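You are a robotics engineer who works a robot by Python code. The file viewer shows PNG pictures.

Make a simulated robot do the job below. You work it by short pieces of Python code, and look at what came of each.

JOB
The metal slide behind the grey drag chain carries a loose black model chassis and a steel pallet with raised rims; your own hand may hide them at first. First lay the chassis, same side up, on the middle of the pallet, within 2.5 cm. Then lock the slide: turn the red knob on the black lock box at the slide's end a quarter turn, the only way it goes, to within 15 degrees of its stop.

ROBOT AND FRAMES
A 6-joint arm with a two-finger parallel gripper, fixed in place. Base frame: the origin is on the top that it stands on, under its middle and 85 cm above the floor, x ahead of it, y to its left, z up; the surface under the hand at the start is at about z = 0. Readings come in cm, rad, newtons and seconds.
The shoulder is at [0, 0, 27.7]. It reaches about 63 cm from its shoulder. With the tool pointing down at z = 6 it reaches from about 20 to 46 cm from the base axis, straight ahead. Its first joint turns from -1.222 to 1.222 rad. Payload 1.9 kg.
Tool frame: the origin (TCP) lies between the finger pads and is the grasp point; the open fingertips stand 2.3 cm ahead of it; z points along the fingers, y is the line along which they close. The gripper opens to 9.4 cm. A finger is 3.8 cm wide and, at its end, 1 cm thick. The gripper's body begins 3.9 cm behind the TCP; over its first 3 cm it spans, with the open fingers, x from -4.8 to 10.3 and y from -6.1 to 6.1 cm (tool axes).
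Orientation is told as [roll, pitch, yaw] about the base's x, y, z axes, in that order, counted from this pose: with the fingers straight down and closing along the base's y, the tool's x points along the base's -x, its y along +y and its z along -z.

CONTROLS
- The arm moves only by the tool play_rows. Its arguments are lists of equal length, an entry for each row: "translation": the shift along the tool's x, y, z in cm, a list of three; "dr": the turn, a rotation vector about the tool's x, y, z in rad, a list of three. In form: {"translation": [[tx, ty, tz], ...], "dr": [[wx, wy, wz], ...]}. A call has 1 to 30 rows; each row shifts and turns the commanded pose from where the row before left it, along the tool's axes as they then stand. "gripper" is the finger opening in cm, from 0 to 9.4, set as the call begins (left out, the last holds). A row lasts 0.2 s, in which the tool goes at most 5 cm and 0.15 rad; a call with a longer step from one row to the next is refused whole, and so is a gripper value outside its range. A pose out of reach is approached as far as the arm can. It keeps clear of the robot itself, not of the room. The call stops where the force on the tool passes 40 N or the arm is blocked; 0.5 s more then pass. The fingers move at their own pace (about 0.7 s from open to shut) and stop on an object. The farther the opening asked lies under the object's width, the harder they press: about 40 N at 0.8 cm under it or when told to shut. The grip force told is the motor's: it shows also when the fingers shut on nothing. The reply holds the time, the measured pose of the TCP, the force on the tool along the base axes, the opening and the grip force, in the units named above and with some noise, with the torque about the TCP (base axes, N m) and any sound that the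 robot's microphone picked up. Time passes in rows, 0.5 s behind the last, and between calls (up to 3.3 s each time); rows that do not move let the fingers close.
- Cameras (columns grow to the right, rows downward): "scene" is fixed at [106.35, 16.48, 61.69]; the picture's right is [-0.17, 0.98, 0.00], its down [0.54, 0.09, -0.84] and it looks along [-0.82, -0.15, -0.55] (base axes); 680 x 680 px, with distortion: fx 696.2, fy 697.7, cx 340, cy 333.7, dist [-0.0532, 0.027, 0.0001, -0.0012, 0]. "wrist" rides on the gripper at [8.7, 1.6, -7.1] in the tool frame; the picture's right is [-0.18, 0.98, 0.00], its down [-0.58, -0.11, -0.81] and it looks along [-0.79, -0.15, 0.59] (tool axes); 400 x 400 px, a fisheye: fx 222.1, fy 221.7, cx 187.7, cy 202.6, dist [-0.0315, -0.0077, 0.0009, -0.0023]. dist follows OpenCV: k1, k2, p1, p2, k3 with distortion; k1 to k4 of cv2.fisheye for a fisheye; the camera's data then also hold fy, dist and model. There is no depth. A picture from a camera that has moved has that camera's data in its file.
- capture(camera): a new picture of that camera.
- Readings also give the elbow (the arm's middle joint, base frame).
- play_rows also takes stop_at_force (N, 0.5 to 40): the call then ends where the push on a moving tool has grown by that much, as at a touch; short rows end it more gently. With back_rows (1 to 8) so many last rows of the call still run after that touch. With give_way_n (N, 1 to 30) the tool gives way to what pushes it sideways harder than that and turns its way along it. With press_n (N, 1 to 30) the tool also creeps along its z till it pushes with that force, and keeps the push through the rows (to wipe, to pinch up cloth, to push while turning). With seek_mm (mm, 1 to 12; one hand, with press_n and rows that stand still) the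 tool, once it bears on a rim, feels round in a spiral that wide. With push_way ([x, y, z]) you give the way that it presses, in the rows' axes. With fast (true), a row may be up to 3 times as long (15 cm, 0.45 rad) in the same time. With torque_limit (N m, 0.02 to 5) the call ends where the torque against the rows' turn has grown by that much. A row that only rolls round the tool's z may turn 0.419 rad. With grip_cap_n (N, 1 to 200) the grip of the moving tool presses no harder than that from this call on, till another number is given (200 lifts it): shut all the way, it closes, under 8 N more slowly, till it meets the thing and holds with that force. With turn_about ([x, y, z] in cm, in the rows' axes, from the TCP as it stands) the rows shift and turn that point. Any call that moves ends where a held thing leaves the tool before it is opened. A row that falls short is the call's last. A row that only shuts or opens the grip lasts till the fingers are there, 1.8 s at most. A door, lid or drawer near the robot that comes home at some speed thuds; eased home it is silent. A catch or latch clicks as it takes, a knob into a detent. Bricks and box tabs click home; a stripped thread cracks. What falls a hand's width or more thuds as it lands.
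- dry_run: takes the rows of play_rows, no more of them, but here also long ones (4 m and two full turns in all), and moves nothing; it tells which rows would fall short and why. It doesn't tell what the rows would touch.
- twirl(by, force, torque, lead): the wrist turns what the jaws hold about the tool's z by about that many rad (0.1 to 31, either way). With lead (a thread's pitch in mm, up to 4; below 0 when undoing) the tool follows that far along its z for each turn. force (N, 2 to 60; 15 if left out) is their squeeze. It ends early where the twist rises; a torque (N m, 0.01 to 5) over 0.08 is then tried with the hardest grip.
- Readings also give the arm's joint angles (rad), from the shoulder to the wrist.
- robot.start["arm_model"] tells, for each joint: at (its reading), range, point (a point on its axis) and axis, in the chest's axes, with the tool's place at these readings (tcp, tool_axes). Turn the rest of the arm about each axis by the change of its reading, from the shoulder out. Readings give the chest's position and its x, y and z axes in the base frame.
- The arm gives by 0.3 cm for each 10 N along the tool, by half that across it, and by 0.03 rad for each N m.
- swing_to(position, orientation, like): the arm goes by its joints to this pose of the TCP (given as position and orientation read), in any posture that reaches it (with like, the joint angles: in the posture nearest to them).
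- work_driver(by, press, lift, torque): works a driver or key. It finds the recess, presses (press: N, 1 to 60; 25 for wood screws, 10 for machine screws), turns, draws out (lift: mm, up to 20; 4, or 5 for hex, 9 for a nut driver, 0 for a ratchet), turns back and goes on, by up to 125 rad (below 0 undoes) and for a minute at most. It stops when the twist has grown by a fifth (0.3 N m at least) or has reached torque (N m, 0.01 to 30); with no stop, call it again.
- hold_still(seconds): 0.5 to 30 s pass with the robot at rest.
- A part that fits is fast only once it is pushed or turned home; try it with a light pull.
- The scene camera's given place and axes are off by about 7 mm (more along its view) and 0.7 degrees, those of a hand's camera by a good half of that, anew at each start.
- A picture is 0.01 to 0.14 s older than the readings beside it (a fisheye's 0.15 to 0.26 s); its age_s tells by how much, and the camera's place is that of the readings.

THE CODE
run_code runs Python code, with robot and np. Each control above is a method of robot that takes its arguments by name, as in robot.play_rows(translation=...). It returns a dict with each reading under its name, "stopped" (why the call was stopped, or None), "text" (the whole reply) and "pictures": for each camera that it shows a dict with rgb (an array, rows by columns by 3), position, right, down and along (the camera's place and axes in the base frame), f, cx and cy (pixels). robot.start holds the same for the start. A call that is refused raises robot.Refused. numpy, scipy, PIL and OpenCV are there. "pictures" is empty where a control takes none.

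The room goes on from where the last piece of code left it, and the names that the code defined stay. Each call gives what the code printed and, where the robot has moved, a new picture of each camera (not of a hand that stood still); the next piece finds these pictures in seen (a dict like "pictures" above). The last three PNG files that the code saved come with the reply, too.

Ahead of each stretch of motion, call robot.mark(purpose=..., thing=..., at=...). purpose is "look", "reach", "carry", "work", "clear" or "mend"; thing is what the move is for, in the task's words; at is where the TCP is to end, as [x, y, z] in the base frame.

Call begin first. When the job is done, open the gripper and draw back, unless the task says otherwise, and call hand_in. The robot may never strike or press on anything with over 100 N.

Request:
begin()

```text
The code runs in /workdir/runs/start0.
clock: 0.0
position: [18.45, 26.84, 33.26]
orientation: [0.0, 0.0, -0.002]
wrist_force: [0.1, 0.8, -0.2]
moment: [-0.04, 0.01, -0.01]
finger_gap: 9.39
grasp_force: 0.1
joint angles: [-0.97, 0.394, 0.0, 1.323, -0.522, 1.71, 0.449]
elbow: [7.3, 9.84, 50.86]
chest position: [0.06, -0.04, 27.63]
chest axes: [[1.0, 0.0, 0.0], [0.0, 1.0, 0.0], [0.0, 0.0, 1.0]]
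at 0 s; pictures: scene, wrist
```

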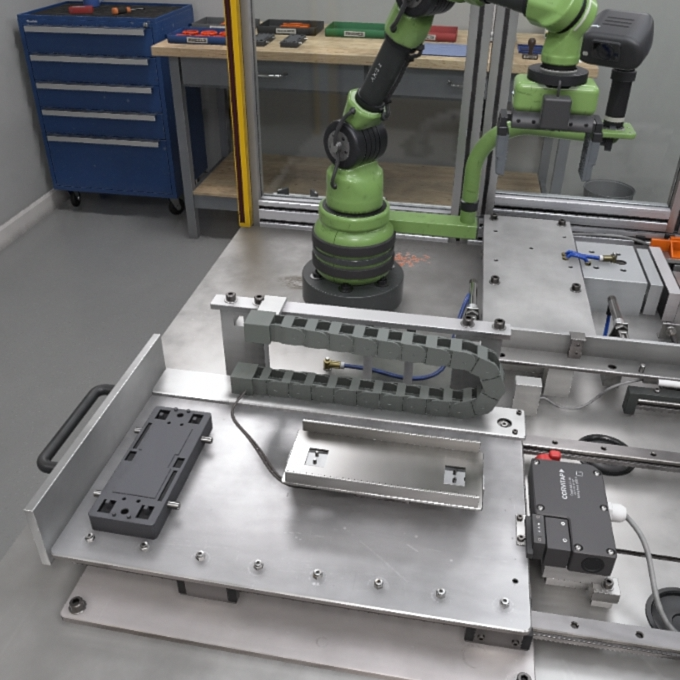

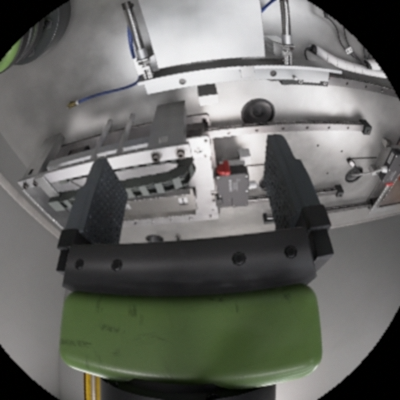

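```python
from PIL import Image
import cv2, json
s=robot.start
print({k:v for k,v in s.items() if k not in('pictures',)})
for k,p in s['pictures'].items():
    print(k,{a:b for a,b in p.items() if a!='rgb'})
def crop(p,box,sc,name):
    im=Image.fromarray(p['rgb']).crop(box)
    im=im.resize((int(im.width*sc),int(im.height*sc)),Image.BICUBIC); im.save(name)
S0=s['pictures']['scene'];W0=s['pictures']['wrist']
crop(S0,(60,380,260,580),5,'a.png')
crop(S0,(260,390,520,540),4,'b.png')
crop(S0,(490,420,660,620),5,'c.png')
```

```text
{'stopped': None, 'text': 'clock: 0.0\nposition: [18.45, 26.84, 33.26]\norientation: [0.0, 0.0, -0.002]\nwrist_force: [0.1, 0.8, -0.2]\nmoment: [-0.04, 0.01, -0.01]\nfinger_gap: 9.39\ngrasp_force: 0.1\njoint angles: [-0.97, 0.394, 0.0, 1.323, -0.522, 1.71, 0.449]\nelbow: [7.3, 9.84, 50.86]\nchest position: [0.06, -0.04, 27.63]\nchest axes: [[1.0, 0.0, 0.0], [0.0, 1.0, 0.0], [0.0, 0.0, 1.0]]', 'clock': 0.0, 'position': [18.45, 26.84, 33.26], 'orientation': [0.0, 0.0, -0.002], 'wrist_force': [0.1, 0.8, -0.2], 'moment': [-0.04, 0.01, -0.01], 'finger_gap': 9.39, 'grasp_force': 0.1, 'joint angles': [-0.97, 0.394, 0.0, 1.323, -0.522, 1.71, 0.449], 'elbow': [7.3, 9.84, 50.86], 'chest position': [0.06, -0.04, 27.63], 'chest axes': [[1.0, 0.0, 0.0], [0.0, 1.0, 0.0], [0.0, 0.0, 1.0]], 'arm_model': {'at': [-0.96988, 0.39357, 0.0, 1.32366, -0.52203, 1.71025, 0.44803], 'range': [[-1.18682, 1.18682], [-1.46608, 2.05949], [0.0, 0.0], [0.03491, 2.56563], [-2.86234, 2.86234], [-2.86234, 2.86234], [-3.00197, 3.00197]], 'point': [[0.0, 0.0, -10.7], [0.0, 0.0, 0.0], [1.68, 2.44, 7.14], [6.86, 10.0, 22.86], [10.68, 15.58, 24.32], [18.38, 26.81, 22.31], [18.38, 26.81, 16.31]], 'axis': [[0.0, 0.0, -1.0], [-0.8249, 0.5653, 0.0], [0.0, 0.0, 0.0], [-0.8249, 0.5653, 0.0],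 [0.5593, 0.816, -0.1459], [-0.375, 0.7805, -0.5001], [0.0, 0.0001, -1.0]], 'slides': [False, False, False, False, False, False, False], 'tcp': [18.38, 26.81, 5.61], 'tool_axes': [[-1.0, 0.0001, 0.0], [0.0001, 1.0, 0.0001], [0.0, 0.0001, -1.0]]}}
scene {'position': array([106.35,  16.48,  61.69]), 'right': array([-0.1734,  0.9849,  0.    ]), 'down': array([ 0.538 ,  0.0947, -0.8376]), 'along': array([-0.8249, -0.1452, -0.5463]), 'f': 696.2, 'cx': 340.0, 'cy': 333.7, 'fy': 697.7, 'dist': array([-0.0532,  0.027 ,  0.0001, -0.0012,  0.    ]), 'model': 'radial', 'age_s': 0.043}
wrist {'position': array([ 9.69, 28.4 , 40.36]), 'right': array([0.1844, 0.9829, 0.0016]), 'down': array([ 0.5824, -0.1106,  0.8054]), 'along': array([ 0.7917, -0.1476, -0.5928]), 'f': 222.1, 'cx': 187.7, 'cy': 202.6, 'fy': 221.7, 'dist': array([-0.0315, -0.0077,  0.0009, -0.0023]), 'model': 'fisheye', 'age_s': 0.186}
at 0 s; pictures: a.png, b.png, c.png
```

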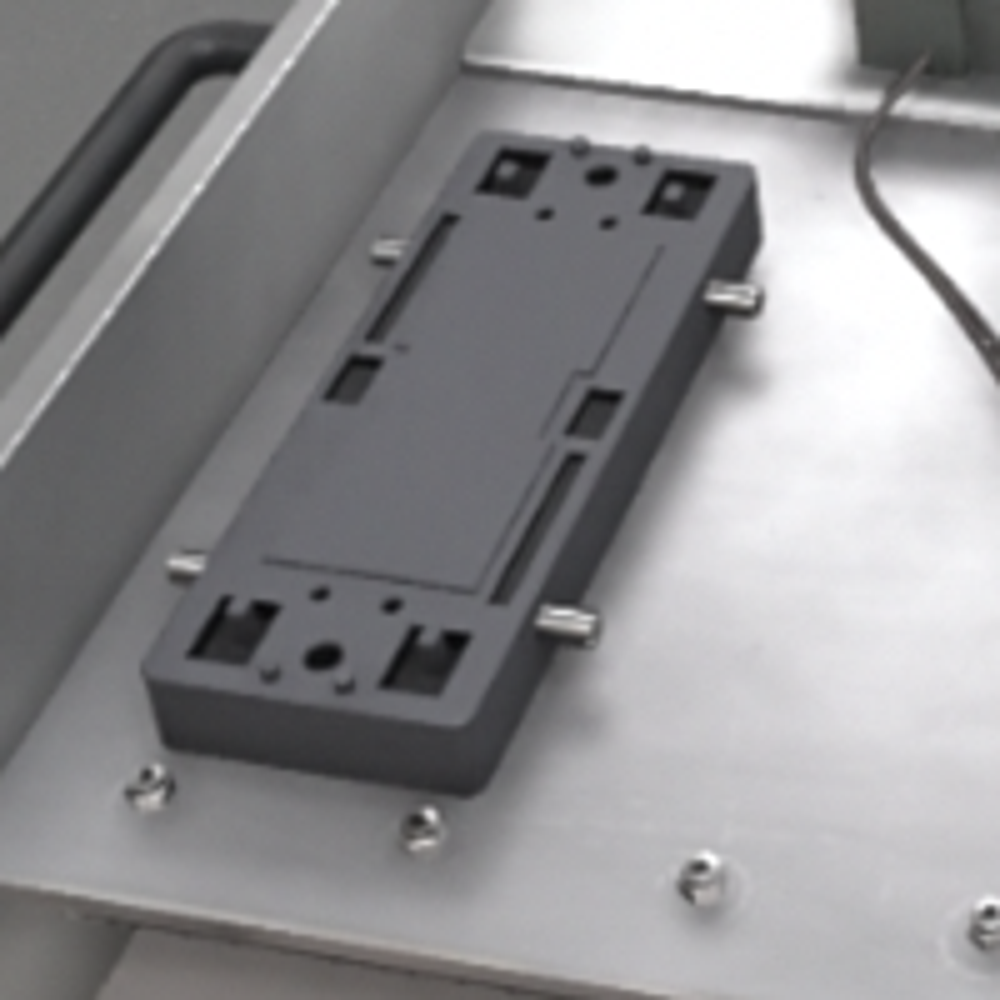

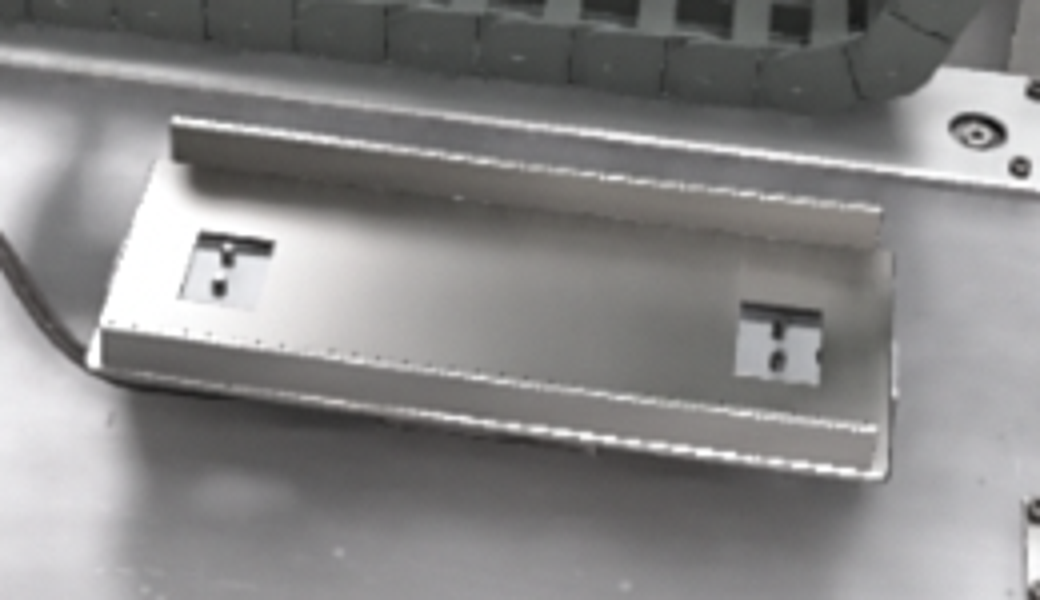

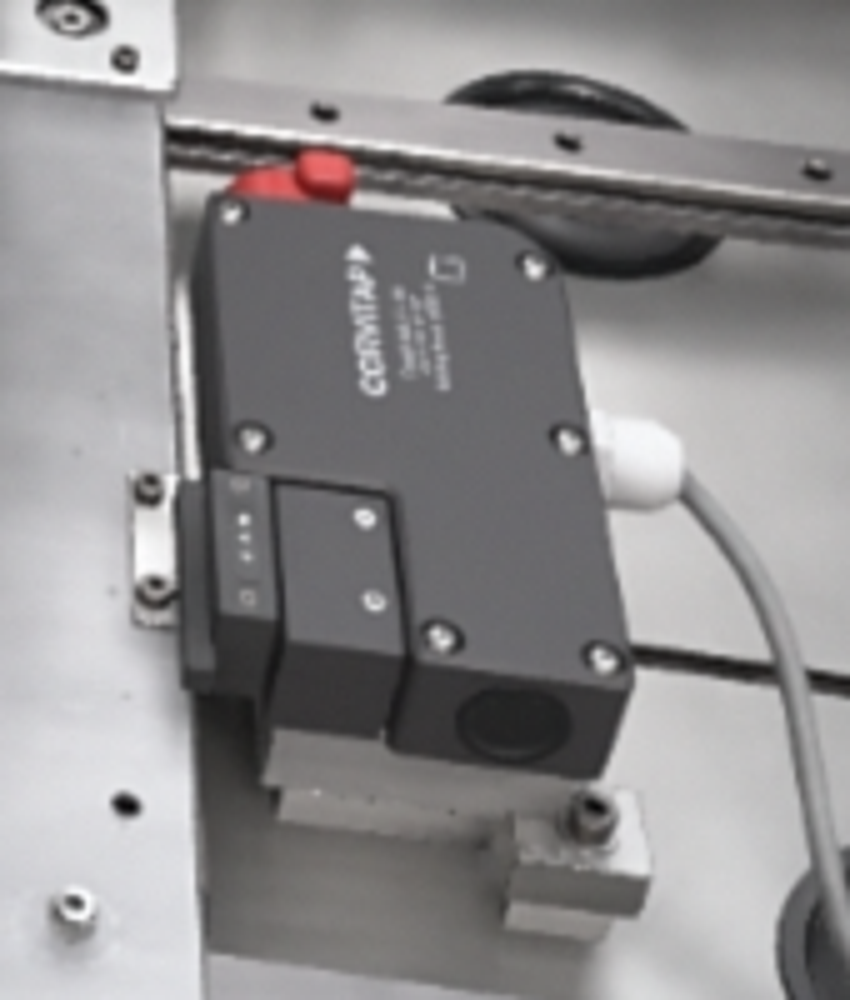

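```python
crop(W0,(170,110,290,240),8,'a.png')
crop(W0,(0,60,240,260),4.5,'b.png')
crop(S0,(180,260,680,480),2.4,'c.png')
def ray(p,u,v):
    K=np.array([[p['f'],0,p['cx']],[0,p['fy'],p['cy']],[0,0,1.]])
    pt=np.array([[[u,v]]],float)
    if p['model']=='fisheye': n=cv2.fisheye.undistortPoints(pt,K,np.array(p['dist'],float))[0,0]
    else: n=cv2.undistortPoints(pt,K,np.array(p['dist'],float))[0,0]
    d=n[0]*np.array(p['right'])+n[1]*np.array(p['down'])+np.array(p['along'])
    return np.array(p['position'],float),d/np.linalg.norm(d)
def proj(p,X):
    X=np.atleast_2d(np.array(X,float))-p['position']
    c=np.stack([X@p['right'],X@p['down'],X@p['along']],1)
    K=np.array([[p['f'],0,p['cx']],[0,p['fy'],p['cy']],[0,0,1.]])
    if p['model']=='fisheye':
        r=np.hypot(c[:,0],c[:,1]);th=np.arctan2(r,c[:,2]);k=p['dist']
        td=th*(1+k[0]*th**2+k[1]*th**4+k[2]*th**6+k[3]*th**8)
        return np.stack([p['cx']+p['f']*td*c[:,0]/r,p['cy']+p['fy']*td*c[:,1]/r],1)
    return cv2.projectPoints(c,np.zeros(3),np.zeros(3),K,np.array(p['dist'],float))[0][:,0]
def onz(p,u,v,z):
    o,d=ray(p,u,v);return o+d*(z-o[2])/d[2]
def tri(obs):
    A=np.zeros((3,3));b=np.zeros(3);R=[]
    for p,u,v in obs:
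        o,d=ray(p,u,v);M=np.eye(3)-np.outer(d,d);A+=M;b+=M@o;R.append((o,M))
    X=np.linalg.solve(A,b)
    return X.round(2),[round(float(np.linalg.norm(M@(X-o))),2) for o,M in R]
np.set_printoptions(precision=3,suppress=True)
```

```text
at 0 s; pictures: a.png, b.png, c.png
```

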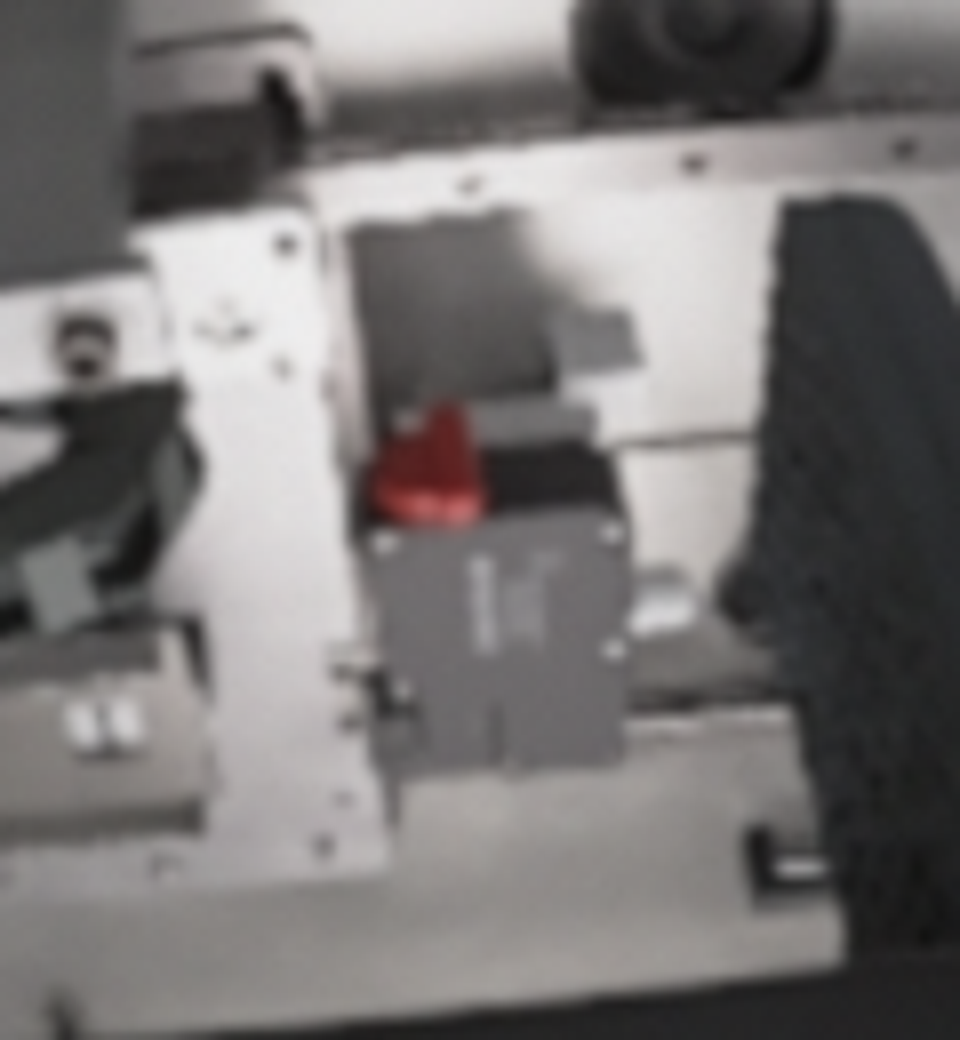

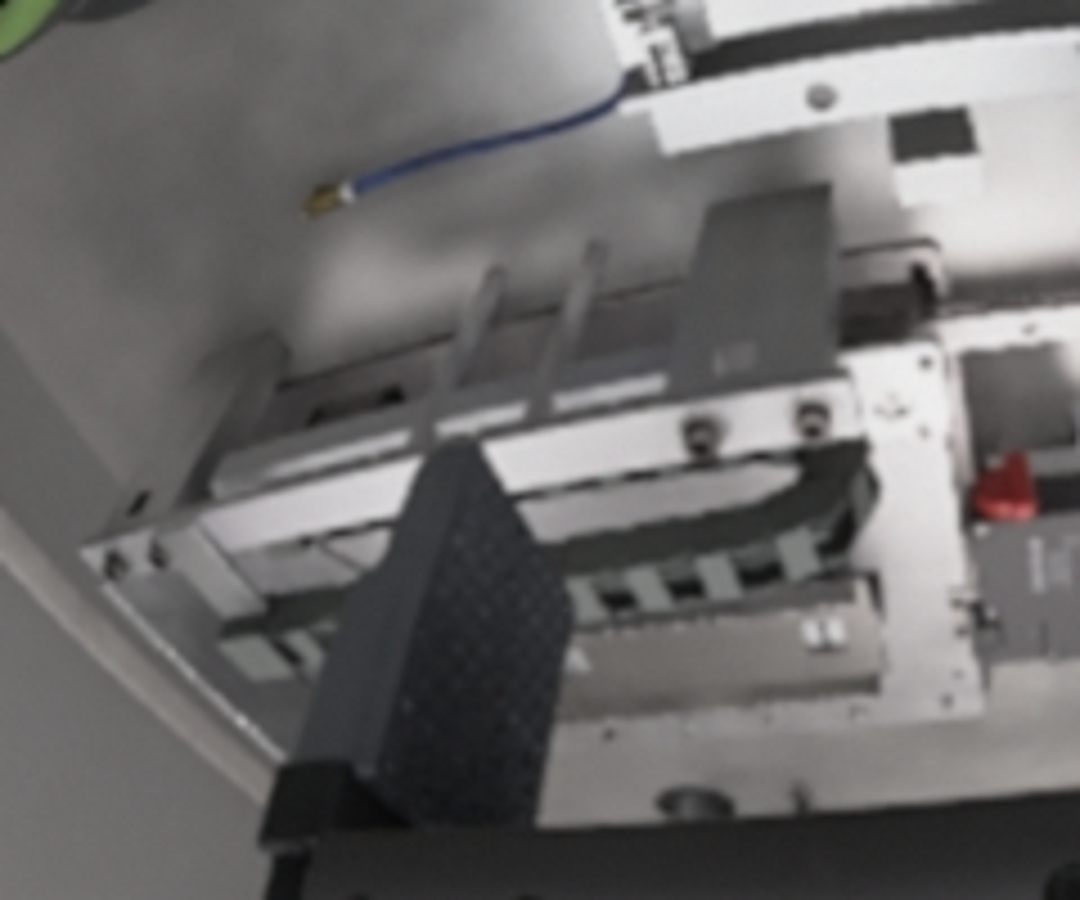

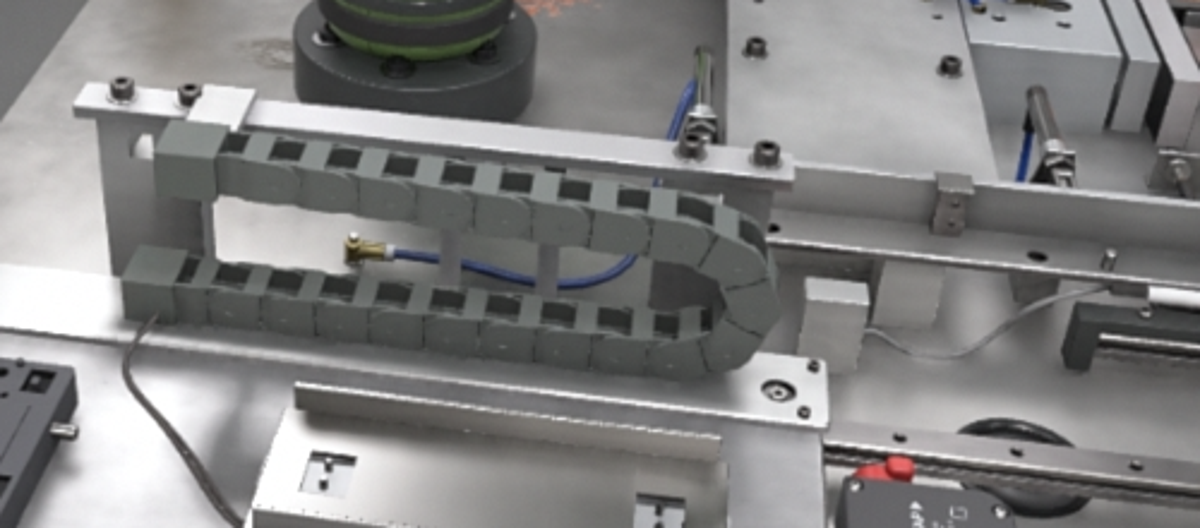

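```python
def C(p,x0,y0,sc): return lambda u,v:(p,x0+u/sc-.5,y0+v/sc-.5)
wa=C(W0,170,110,8);wb=C(W0,0,60,4.5);sa=C(S0,60,380,5);sb=C(S0,260,390,4);sc_=C(S0,490,420,5);sd=C(S0,180,260,2.4)
F={'box1':[wa(386,541),sc_(232,211)],'box2':[wa(611,532),sc_(535,266)],'box3':[wa(614,650),sc_(568,439)],
'pl1':[wa(286,243),sd(813,367)],'pl2':[wa(283,367),sc_(124,59)],'hole':[wa(343,797),sc_(126,803)],'scr':[wa(322,847),sc_(74,908)],
'r1':[wa(470,185),sc_(324,111)],'r2':[wa(693,162),sc_(568,141)],'r3':[wa(904,150),sc_(817,169)],
'b1':[wb(812,420),sd(767,150)],'b2':[wb(702,437),sd(692,143)],'b3':[wb(115,565),sd(122,88)],'b4':[wb(158,553),sd(190,93)],
'palsq':[wa(105,725),sb(779,343)],'knobtop':[wa(460,503),sc_(325,165)]}
for k,v in F.items(): print(k,*tri(v))
for z in (6,7,8,9,10):
    print(z,[onz(*sa(*q),z)[:2] for q in [(478,128),(757,163),(470,728),(138,672)]])
    print(z,'pal',[onz(*sb(*q),z)[:2] for q in [(158,160),(893,252),(886,478),(86,365)]])
```

```text
box1 [46.   28.33  7.09] [0.06, 0.06]
box2 [46.69 34.78  7.1 ] [0.06, 0.06]
box3 [51.9  34.88  7.17] [0.02, 0.02]
pl1 [36.11 26.88  5.98] [0.06, 0.06]
pl2 [40.   26.26  6.12] [0.08, 0.08]
hole [61.04 25.8   5.14] [0.06, 0.06]
scr [63.78 24.74  5.35] [0.07, 0.07]
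r1 [37.29 31.74  2.89] [0.06, 0.06]
r2 [37.3  37.73  2.8 ] [0.05, 0.05]
r3 [37.35 43.72  2.82] [0.03, 0.03]
b1 [30.54 23.36 15.51] [0.01, 0.01]
b2 [30.54 19.53 15.49] [0.08, 0.08]
b3 [ 30.65 -11.27  15.38] [0.45, 0.45]
b4 [30.55 -7.46 15.47] [0.37, 0.37]
palsq [51.12 19.31  8.43] [0.13, 0.13]
knobtop [44.48 30.44  7.42] [0.06, 0.06]
6 [array([ 42.632, -18.562]), array([ 42.704, -11.12 ]), array([ 61.259, -11.055]), array([ 61.097, -18.573])]
6 pal [array([43.982,  0.464]), array([44.269, 22.446]), array([53.133, 22.32 ]), array([52.72 ,  0.403])]
7 [array([ 43.777, -17.933]), array([ 43.847, -10.624]), array([ 62.069, -10.56 ]), array([ 61.91 , -17.943])]
7 pal [array([45.102,  0.752]), array([45.384, 22.338]), array([54.089, 22.215]), array([53.683,  0.691])]
8 [array([ 44.921, -17.304]), array([ 44.99 , -10.128]), array([ 62.878, -10.066]), array([ 62.722, -17.314])]
8 pal [array([46.222,  1.039]), array([46.499, 22.231]), array([55.045, 22.11 ]), array([54.646,  0.98 ])]
9 [array([ 46.065, -16.674]), array([46.133, -9.633]), array([63.688, -9.572]), array([ 63.535, -16.684])]
9 pal [array([47.342,  1.327]), array([47.613, 22.124]), array([56.   , 22.005]), array([55.609,  1.269])]
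10 [array([ 47.209, -16.045]), array([47.276, -9.137]), array([64.498, -9.077]), array([ 64.347, -16.055])]
10 pal [array([48.462,  1.615]), array([48.728, 22.017]), array([56.956, 21.9  ]), array([56.572,  1.557])]
at 0 s; pictures: none, as the robot has not moved
```

```python
crop(S0,(440,0,680,240),4.2,'a.png')
print(proj(S0,[[9.69,28.4,40.36],[18.45,26.84,33.26],[18.45,26.84-4.7,30.96],[18.45,26.84+4.7,30.96],[18.38,26.81,50]]))
from scipy.spatial.transform import Rotation as Rot
from scipy.optimize import least_squares
AM=s['arm_model'];q0=np.array(AM['at']);PT=np.array(AM['point']);AX=np.array(AM['axis']);RG=np.array(AM['range'])
CH=np.array([0,0,27.7])
R0=np.diag([-1.,1,-1])
def fk(q):
    R=np.eye(3);t=np.zeros(3);pts=[]
    for i in range(7):
        pts.append(R@PT[i]+t+CH)
        if i==2: continue
        Ri=Rot.from_rotvec(AX[i]/np.linalg.norm(AX[i])*(q[i]-q0[i])).as_matrix()
        t=t+R@(PT[i]-Ri@PT[i]);R=R@Ri
    return R@np.array(AM['tcp'])+t+CH,R@R0,np.array(pts)
idx=[0,1,3,4,5,6]
def ik(p,R,qs):
    def f(x):
        q=np.zeros(7);q[idx]=x;a,b,_=fk(q)
        return np.r_[a-p,20*Rot.from_matrix(b@R.T).as_rotvec()]
    r=least_squares(f,np.clip(np.array(qs)[idx],RG[idx,0]+1e-3,RG[idx,1]-1e-3),bounds=(RG[idx,0],RG[idx,1]))
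    q=np.zeros(7);q[idx]=r.x;return q,np.linalg.norm(r.fun)
def rpy2R(o): return Rot.from_euler('xyz',o).as_matrix()@R0
def R2rpy(R): return Rot.from_matrix(R@R0.T).as_euler('xyz')
def rows_for(p,R,poses):
    T=[];D=[]
    for p2,R2 in poses:
        T.append((R.T@(np.array(p2)-p)).tolist());D.append(Rot.from_matrix(R.T@R2).as_rotvec().tolist());p=np.array(p2,float);R=R2
    return T,D
P=np.array(s['position']);Rc=rpy2R(s['orientation'])
for x in (45,45.5,46,46.3,47,51):
    T,D=rows_for(P,Rc,[([40,0,25],R0),([x,0,11],R0)])
    print(x,robot.dry_run(translation=T,dr=D)['text'])
# heights
for nm,a,b,c in [('chassis front',(470,728),(472,798),sa),('chassis front l',(142,675),(165,748),sa)]:
    B=onz(*c(*b),5.1)
    for z in (7,7.2,7.4,7.6): print(nm,B,onz(*c(*a),z))
```

```text
[[558.48   79.909]
 [542.884 153.842]
 [502.69  169.019]
 [577.994 174.017]
 [564.742   9.516]]
45 every row is in reach
45.5 every row is in reach
46 every row is in reach
46.3 every row is in reach
47 would fall short: row 2 (row 2: the arm is stretched; short by 1.4 cm and 0.0 rad; no clear posture reaches the last pose from here; it does with the tool turned by [0.0, -0.262, 0.0] rad about the base axes)
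51 would fall short: row 2 (row 2: the arm is stretched; short by 8.4 cm and 0.0 rad; no clear posture reaches the last pose from here; it does with the tool turned by [0.0, -0.524, 0.0] rad about the base axes)
chassis front [ 62.287 -10.731   5.1  ] [ 62.069 -10.56    7.   ]
chassis front [ 62.287 -10.731   5.1  ] [ 62.23  -10.462   7.2  ]
chassis front [ 62.287 -10.731   5.1  ] [ 62.392 -10.363   7.4  ]
chassis front [ 62.287 -10.731   5.1  ] [ 62.554 -10.264   7.6  ]
chassis front l [ 62.212 -17.597   5.1  ] [ 61.97  -17.823   7.   ]
chassis front l [ 62.212 -17.597   5.1  ] [ 62.133 -17.697   7.2  ]
chassis front l [ 62.212 -17.597   5.1  ] [ 62.295 -17.572   7.4  ]
chassis front l [ 62.212 -17.597   5.1  ] [ 62.457 -17.446   7.6  ]
at 0 s; pictures: scene, wrist, a.png
```

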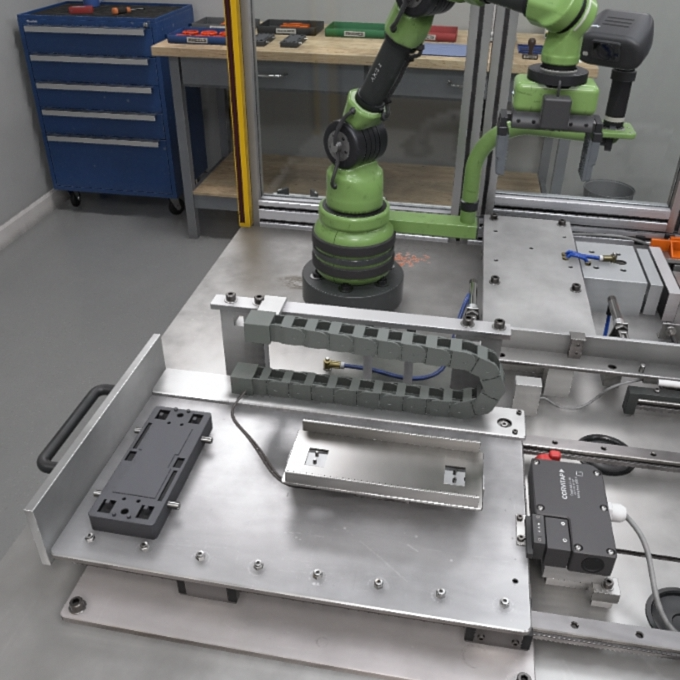

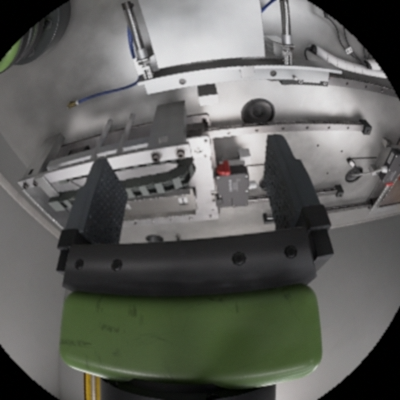

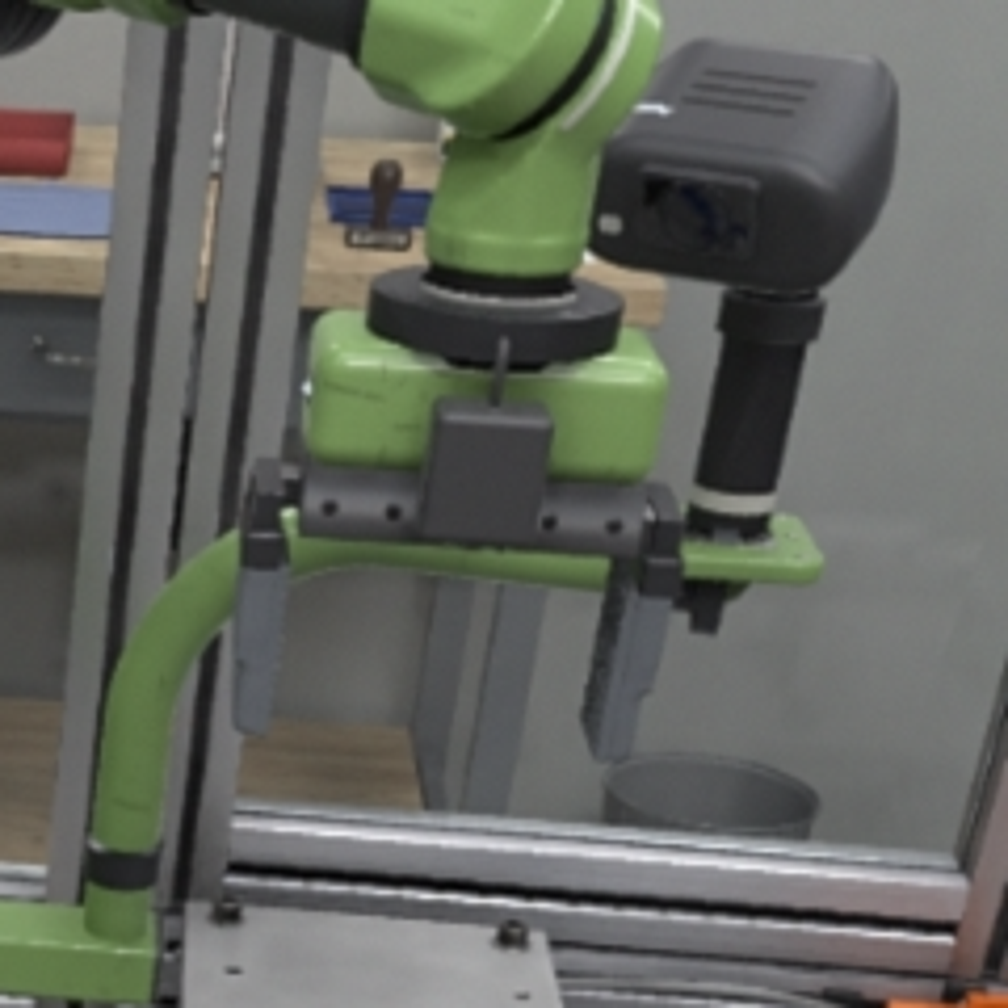

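```python
def stack(cam,n=8,up=3):
    ps=[robot.capture(camera=cam)['pictures'][cam] for _ in range(n)]
    ref=cv2.cvtColor(ps[0]['rgb'],cv2.COLOR_RGB2GRAY).astype(np.float32)
    sh=[cv2.phaseCorrelate(ref,cv2.cvtColor(p['rgb'],cv2.COLOR_RGB2GRAY).astype(np.float32))[0] for p in ps]
    out=dict(ps[0]);out['rgb']=np.mean([p['rgb'] for p in ps],0).round().astype(np.uint8)
    for k in('position','right','down','along'): out[k]=np.mean([p[k] for p in ps],0)
    out['sh']=np.array(sh)
    return out
S1=stack('scene');W1=stack('wrist')
print(S1['sh'].T,W1['sh'].T,W1['position'],W1['along'])
crop(S1,(270,405,380,505),9,'a.png');crop(S1,(410,420,510,520),9,'b.png');crop(S1,(515,430,595,490),12,'c.png')
print('wall',onz(*sa(465,75),5.1),onz(S0,52,556,5.1),[onz(S0,33,511,z) for z in(10,11,12)],[onz(S0,160,334,z) for z in(10,11,12)])
```

```text
[[ 0.    -0.003 -0.001  0.001 -0.004 -0.003 -0.003 -0.001]
 [ 0.    -0.     0.001  0.002  0.     0.001  0.    -0.001]] [[ 0.     0.003 -0.004  0.002 -0.001  0.002 -0.013 -0.002]
 [ 0.    -0.01  -0.008 -0.012 -0.017 -0.013 -0.009 -0.002]] [ 9.69 28.4  40.36] [ 0.792 -0.148 -0.593]
wall [ 39.577 -20.33    5.1  ] [ 66.214 -20.025   5.1  ] [array([ 64.985, -21.513,  10.   ]), array([ 65.785, -20.778,  11.   ]), array([ 66.585, -20.043,  12.   ])] [array([ 32.622, -21.385,  10.   ]), array([ 34.048, -20.652,  11.   ]), array([ 35.474, -19.92 ,  12.   ])]
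at 0 s; pictures: a.png, b.png, c.png
```

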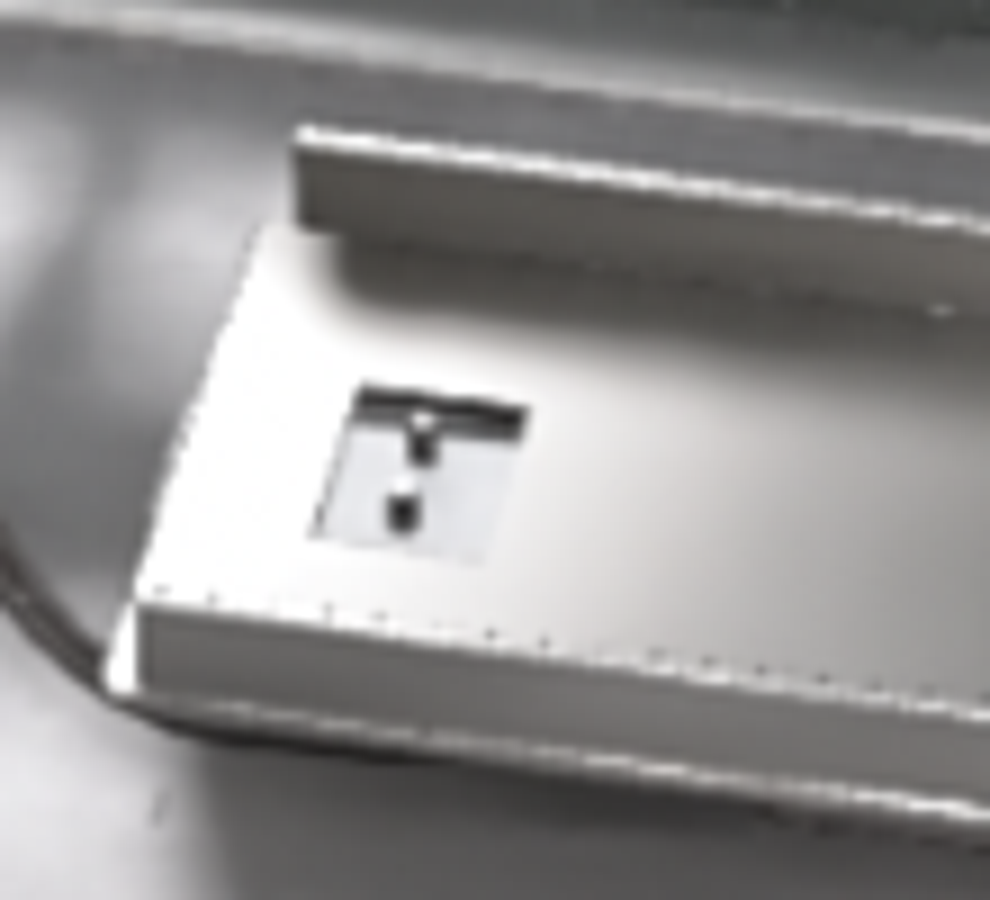

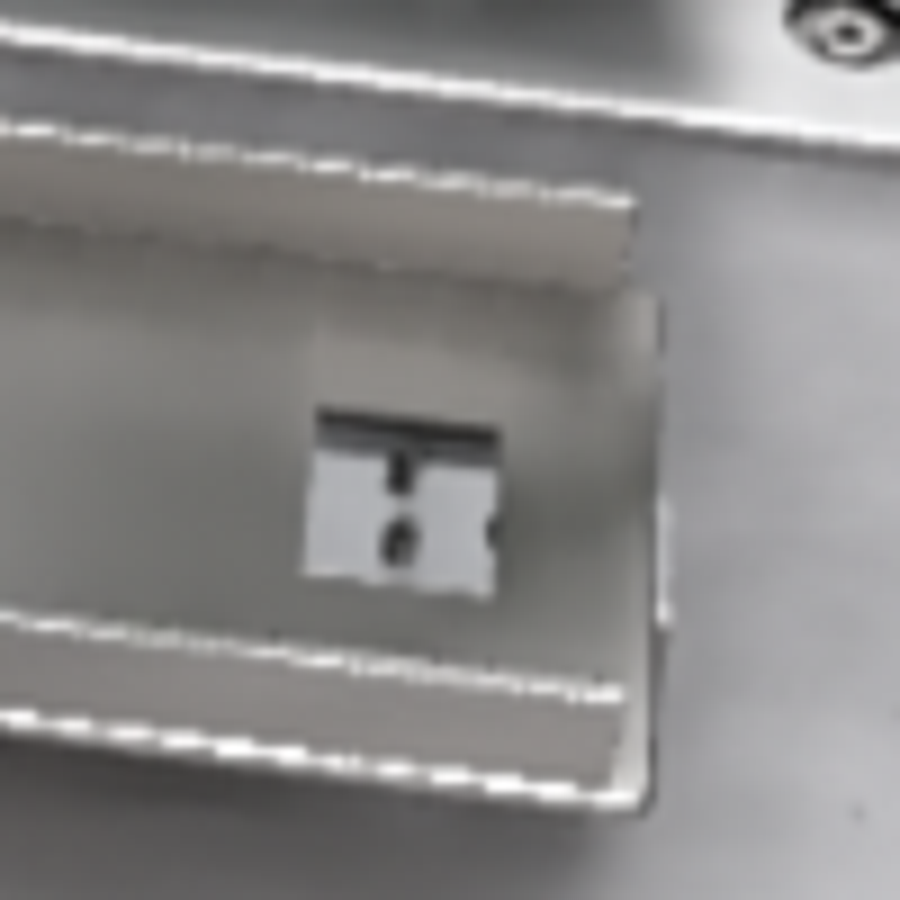

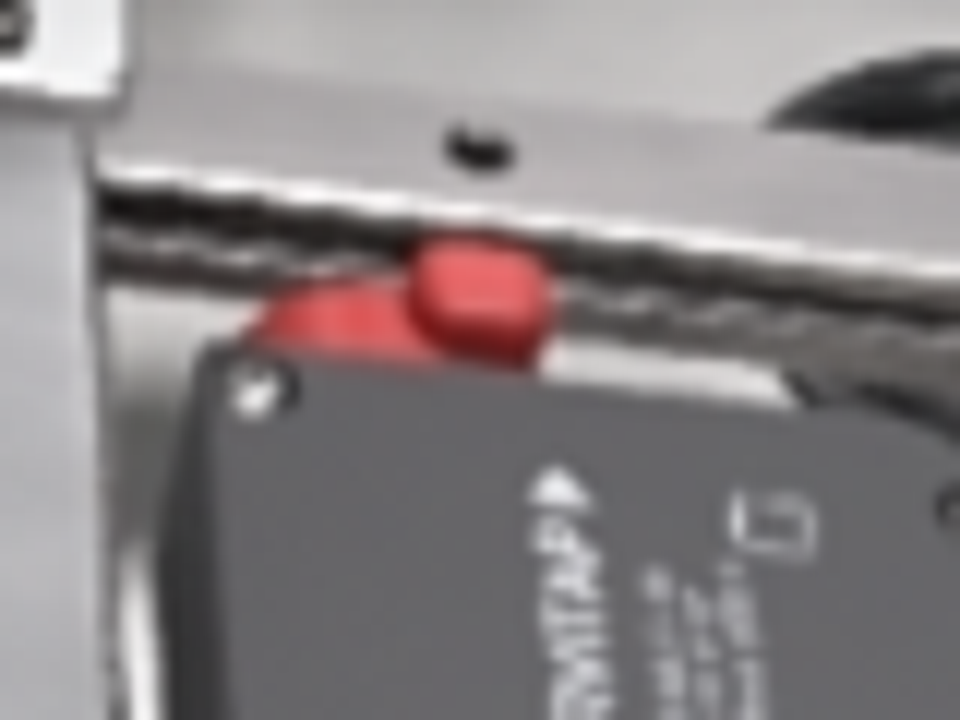

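```python
from scipy.interpolate import CubicSpline, PchipInterpolator
from scipy.spatial.transform import RotationSpline, Slerp
last=dict(s)
def pose(): return np.array(last['position'],float),rpy2R(last['orientation'])
def Rxyz(r,p,y): return rpy2R(np.radians([r,p,y]))
def path(wps,v=3.5,w=0.11,start=None,nmin=3):
    p,R=start or pose()
    Ps=np.array([p]+[np.array(a,float) for a,b in wps]);Rs=Rot.from_matrix([R]+[b for a,b in wps])
    d=[max(np.linalg.norm(Ps[i+1]-Ps[i])/v,(Rs[i].inv()*Rs[i+1]).magnitude()/w,1e-3) for i in range(len(wps))]
    t=np.r_[0,np.cumsum(d)];n=max(int(np.ceil(t[-1]))+1,nmin)
    wt=np.ones(n);wt[0]=wt[-1]=.5;u=np.cumsum(wt)/wt.sum()*t[-1];u[-1]=t[-1]
    pp=PchipInterpolator(t,Ps)(u);rr=Slerp(t,Rs)(np.clip(u,0,t[-1])).as_matrix()
    return list(zip(pp,rr))
def play(poses,dry=False,**kw):
    global last
    T,D=rows_for(*pose(),poses)
    if dry: return robot.dry_run(translation=T,dr=D)['text']
    r=robot.play_rows(translation=T,dr=D,**kw);last=r;print(r['text']);return r
def joints(poses,q=None):
    q=np.array(last['joint angles']) if q is None else q
    for p,R in poses:
        q,e=ik(p,R,q);print(p,q,round(e,2),'wrist r',round(float(np.linalg.norm(p-16.7*R[:,2]-CH)),2))
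    return q
ps=path([([39,11,27],Rxyz(0,-8,0))])
print(play(ps,dry=True));q=joints(ps)
joints(path([([45,-11,20],Rxyz(0,-22,0)),([50.5,-14.1,8.3],Rxyz(0,-28,0))],start=ps[-1]),q)
robot.mark(purpose='reach',thing='black model chassis',at=[50.5,-14.1,8.3])
play(ps,gripper=8.6)
W2=stack('wrist',5);S2=stack('scene',3)
crop(W2,(0,0,400,300),3,'a.png')
```

```text
every row is in reach
[19.734 25.85  32.869] [-0.922  0.391  0.     1.349 -0.513  1.673  0.42 ] 0.0 wrist r 39.12
[22.303 23.87  32.086] [-0.829  0.391  0.     1.388 -0.498  1.605  0.358] 0.0 wrist r 38.63
[24.872 21.89  31.304] [-0.737  0.403  0.     1.407 -0.484  1.546  0.292] 0.0 wrist r 38.39
[27.441 19.91  30.521] [-0.646  0.428  0.     1.407 -0.472  1.494  0.224] 0.0 wrist r 38.4
[30.009 17.93  29.739] [-0.558  0.464  0.     1.386 -0.462  1.452  0.155] 0.0 wrist r 38.66
[32.578 15.95  28.956] [-0.476  0.512  0.     1.345 -0.453  1.42   0.086] 0.0 wrist r 39.16
[35.147 13.97  28.174] [-0.398  0.57   0.     1.283 -0.446  1.401  0.015] 0.0 wrist r 39.91
[37.716 11.99  27.391] [-0.325  0.64   0.     1.196 -0.443  1.398 -0.058] 0.0 wrist r 40.87
[39. 11. 27.] [-0.291  0.679  0.     1.142 -0.443  1.403 -0.095] 0.0 wrist r 41.44
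[39.265  8.734 26.951] [-0.234  0.652  0.     1.199 -0.418  1.343 -0.13 ] 0.0 wrist r 40.84
[39.889  4.454 26.578] [-0.121  0.624  0.     1.274 -0.369  1.239 -0.211] 0.0 wrist r 40.01
[40.624  0.554 25.882] [-0.015  0.628  0.     1.308 -0.317  1.149 -0.296] 0.0 wrist r 39.62
[41.457 -2.917 24.912] [ 0.078  0.657  0.     1.31  -0.263  1.07  -0.379] 0.0 wrist r 39.58
[42.373 -5.904 23.72 ] [ 0.156  0.703  0.     1.29  -0.207  1.002 -0.456] 0.0 wrist r 39.82
[43.357 -8.358 22.356] [ 0.217  0.762  0.     1.254 -0.152  0.94  -0.521] 0.0 wrist r 40.24
[ 44.396 -10.225  20.871] [ 0.26   0.826  0.     1.209 -0.098  0.883 -0.573] 0.0 wrist r 40.74
[ 45.493 -11.517  19.22 ] [ 0.287  0.898  0.     1.155 -0.05   0.832 -0.61 ] 0.0 wrist r 41.31
[ 46.759 -12.627  16.784] [ 0.306  0.997  0.     1.076 -0.004  0.783 -0.641] 0.0 wrist r 42.09
[ 48.18  -13.514  13.665] [ 0.319  1.126  0.     0.961  0.038  0.742 -0.667] 0.0 wrist r 43.12
[ 49.709 -14.029  10.134] [ 0.322  1.288  0.     0.783  0.058  0.733 -0.679] 0.0 wrist r 44.43
[ 50.5 -14.1   8.3] [ 0.319  1.387  0.     0.652  0.05   0.755 -0.677] 0.0 wrist r 45.17
clock: 2.4
position: [39.02, 10.93, 26.9]
orientation: [-0.002, -0.14, 0.002]
wrist_force: [0.3, -0.2, 0.3]
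moment: [0.0, 0.01, 0.01]
finger_gap: 8.58
grasp_force: 0.1
joint angles: [-0.288, 0.682, 0.0, 1.141, -0.443, 1.403, -0.101]
elbow: [17.39, 5.01, 46.09]
joints allow a turn about the tool's z of: [2.967, -2.793]
chest position: [0.06, -0.04, 27.63]
chest axes: [[1.0, 0.0, 0.0], [0.0, 1.0, 0.0], [0.0, 0.0, 1.0]]
at 2 s; pictures: scene, wrist, a.png
```

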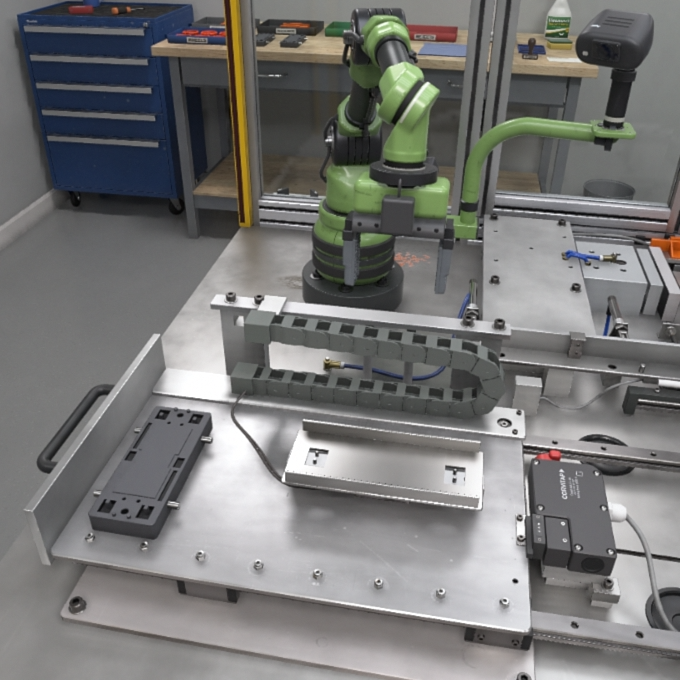

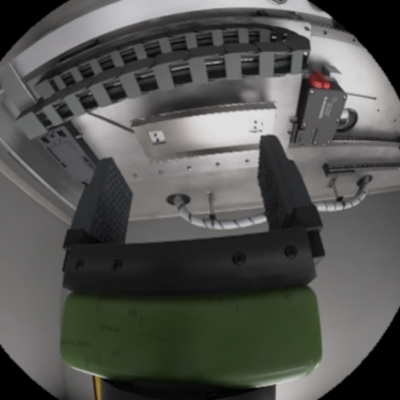

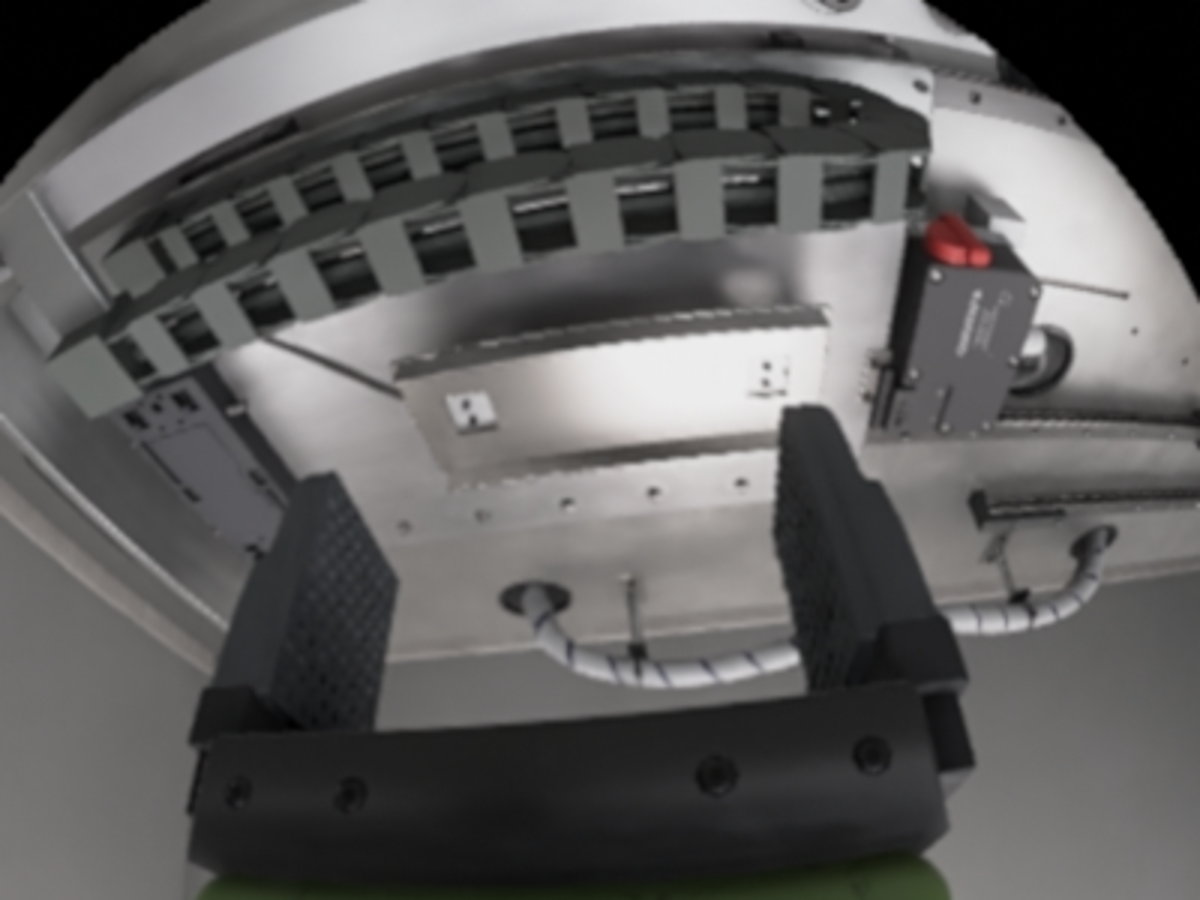

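```python
L2=dict(last)
crop(W2,(120,100,210,190),10,'a.png');crop(W2,(210,85,300,175),10,'b.png');crop(W2,(280,15,370,155),8,'c.png')
```

```text
at 2 s; pictures: a.png, b.png, c.png
```

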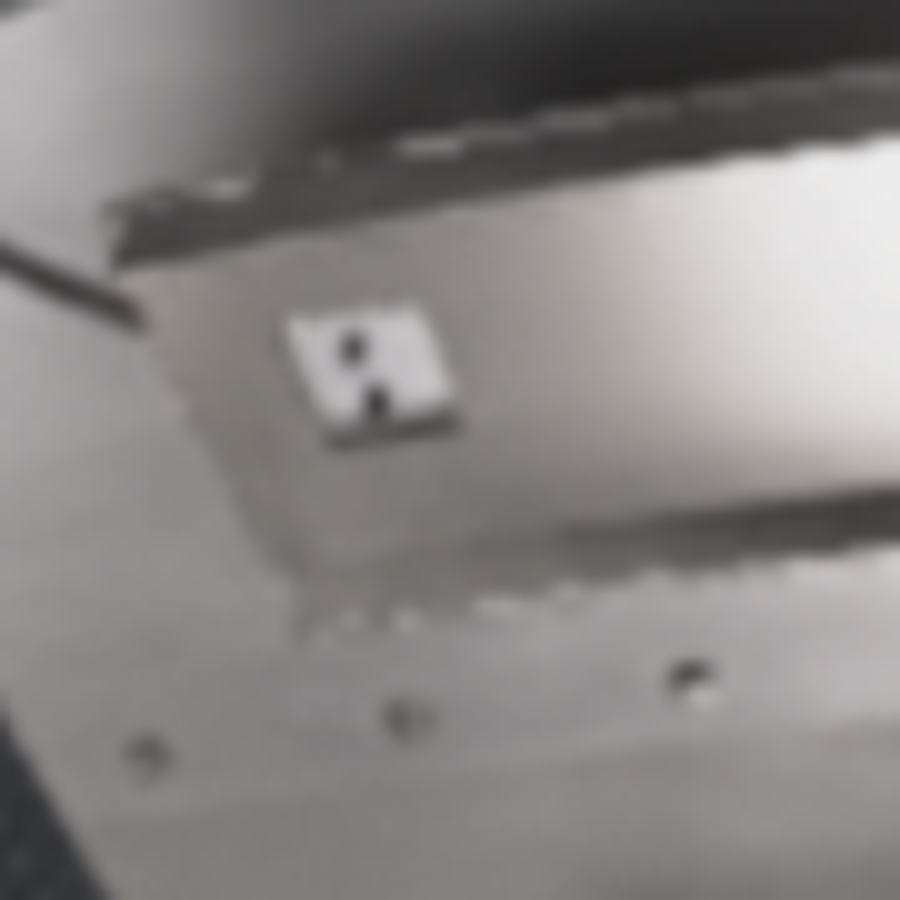

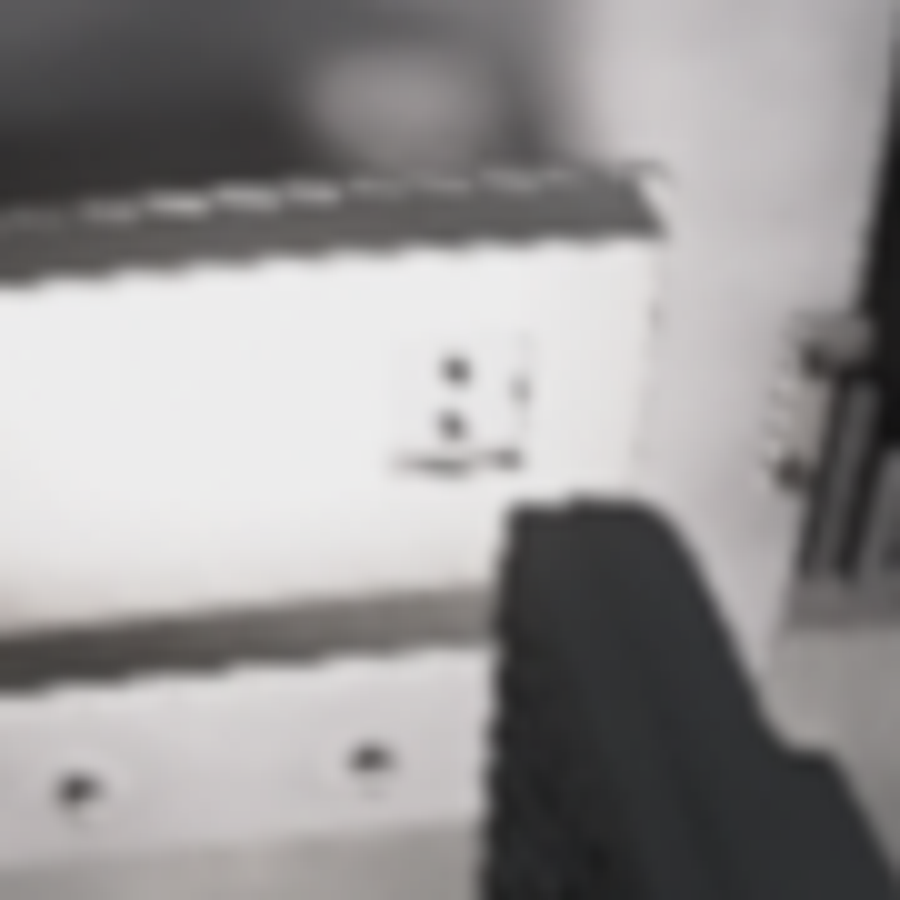

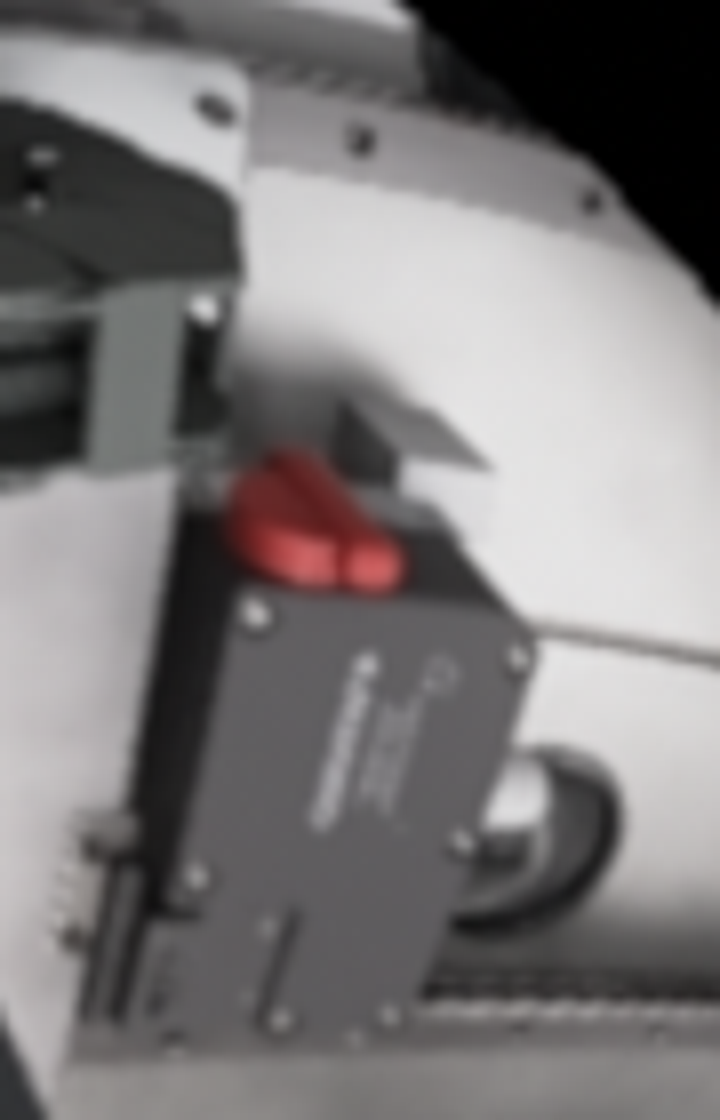

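```python
crop(S2,(325,160,475,310),6,'a.png');crop(S1,(180,535,540,625),4,'b.png');crop(W2,(50,120,340,290),4,'c.png')
```

```text
at 2 s; pictures: a.png, b.png, c.png
```

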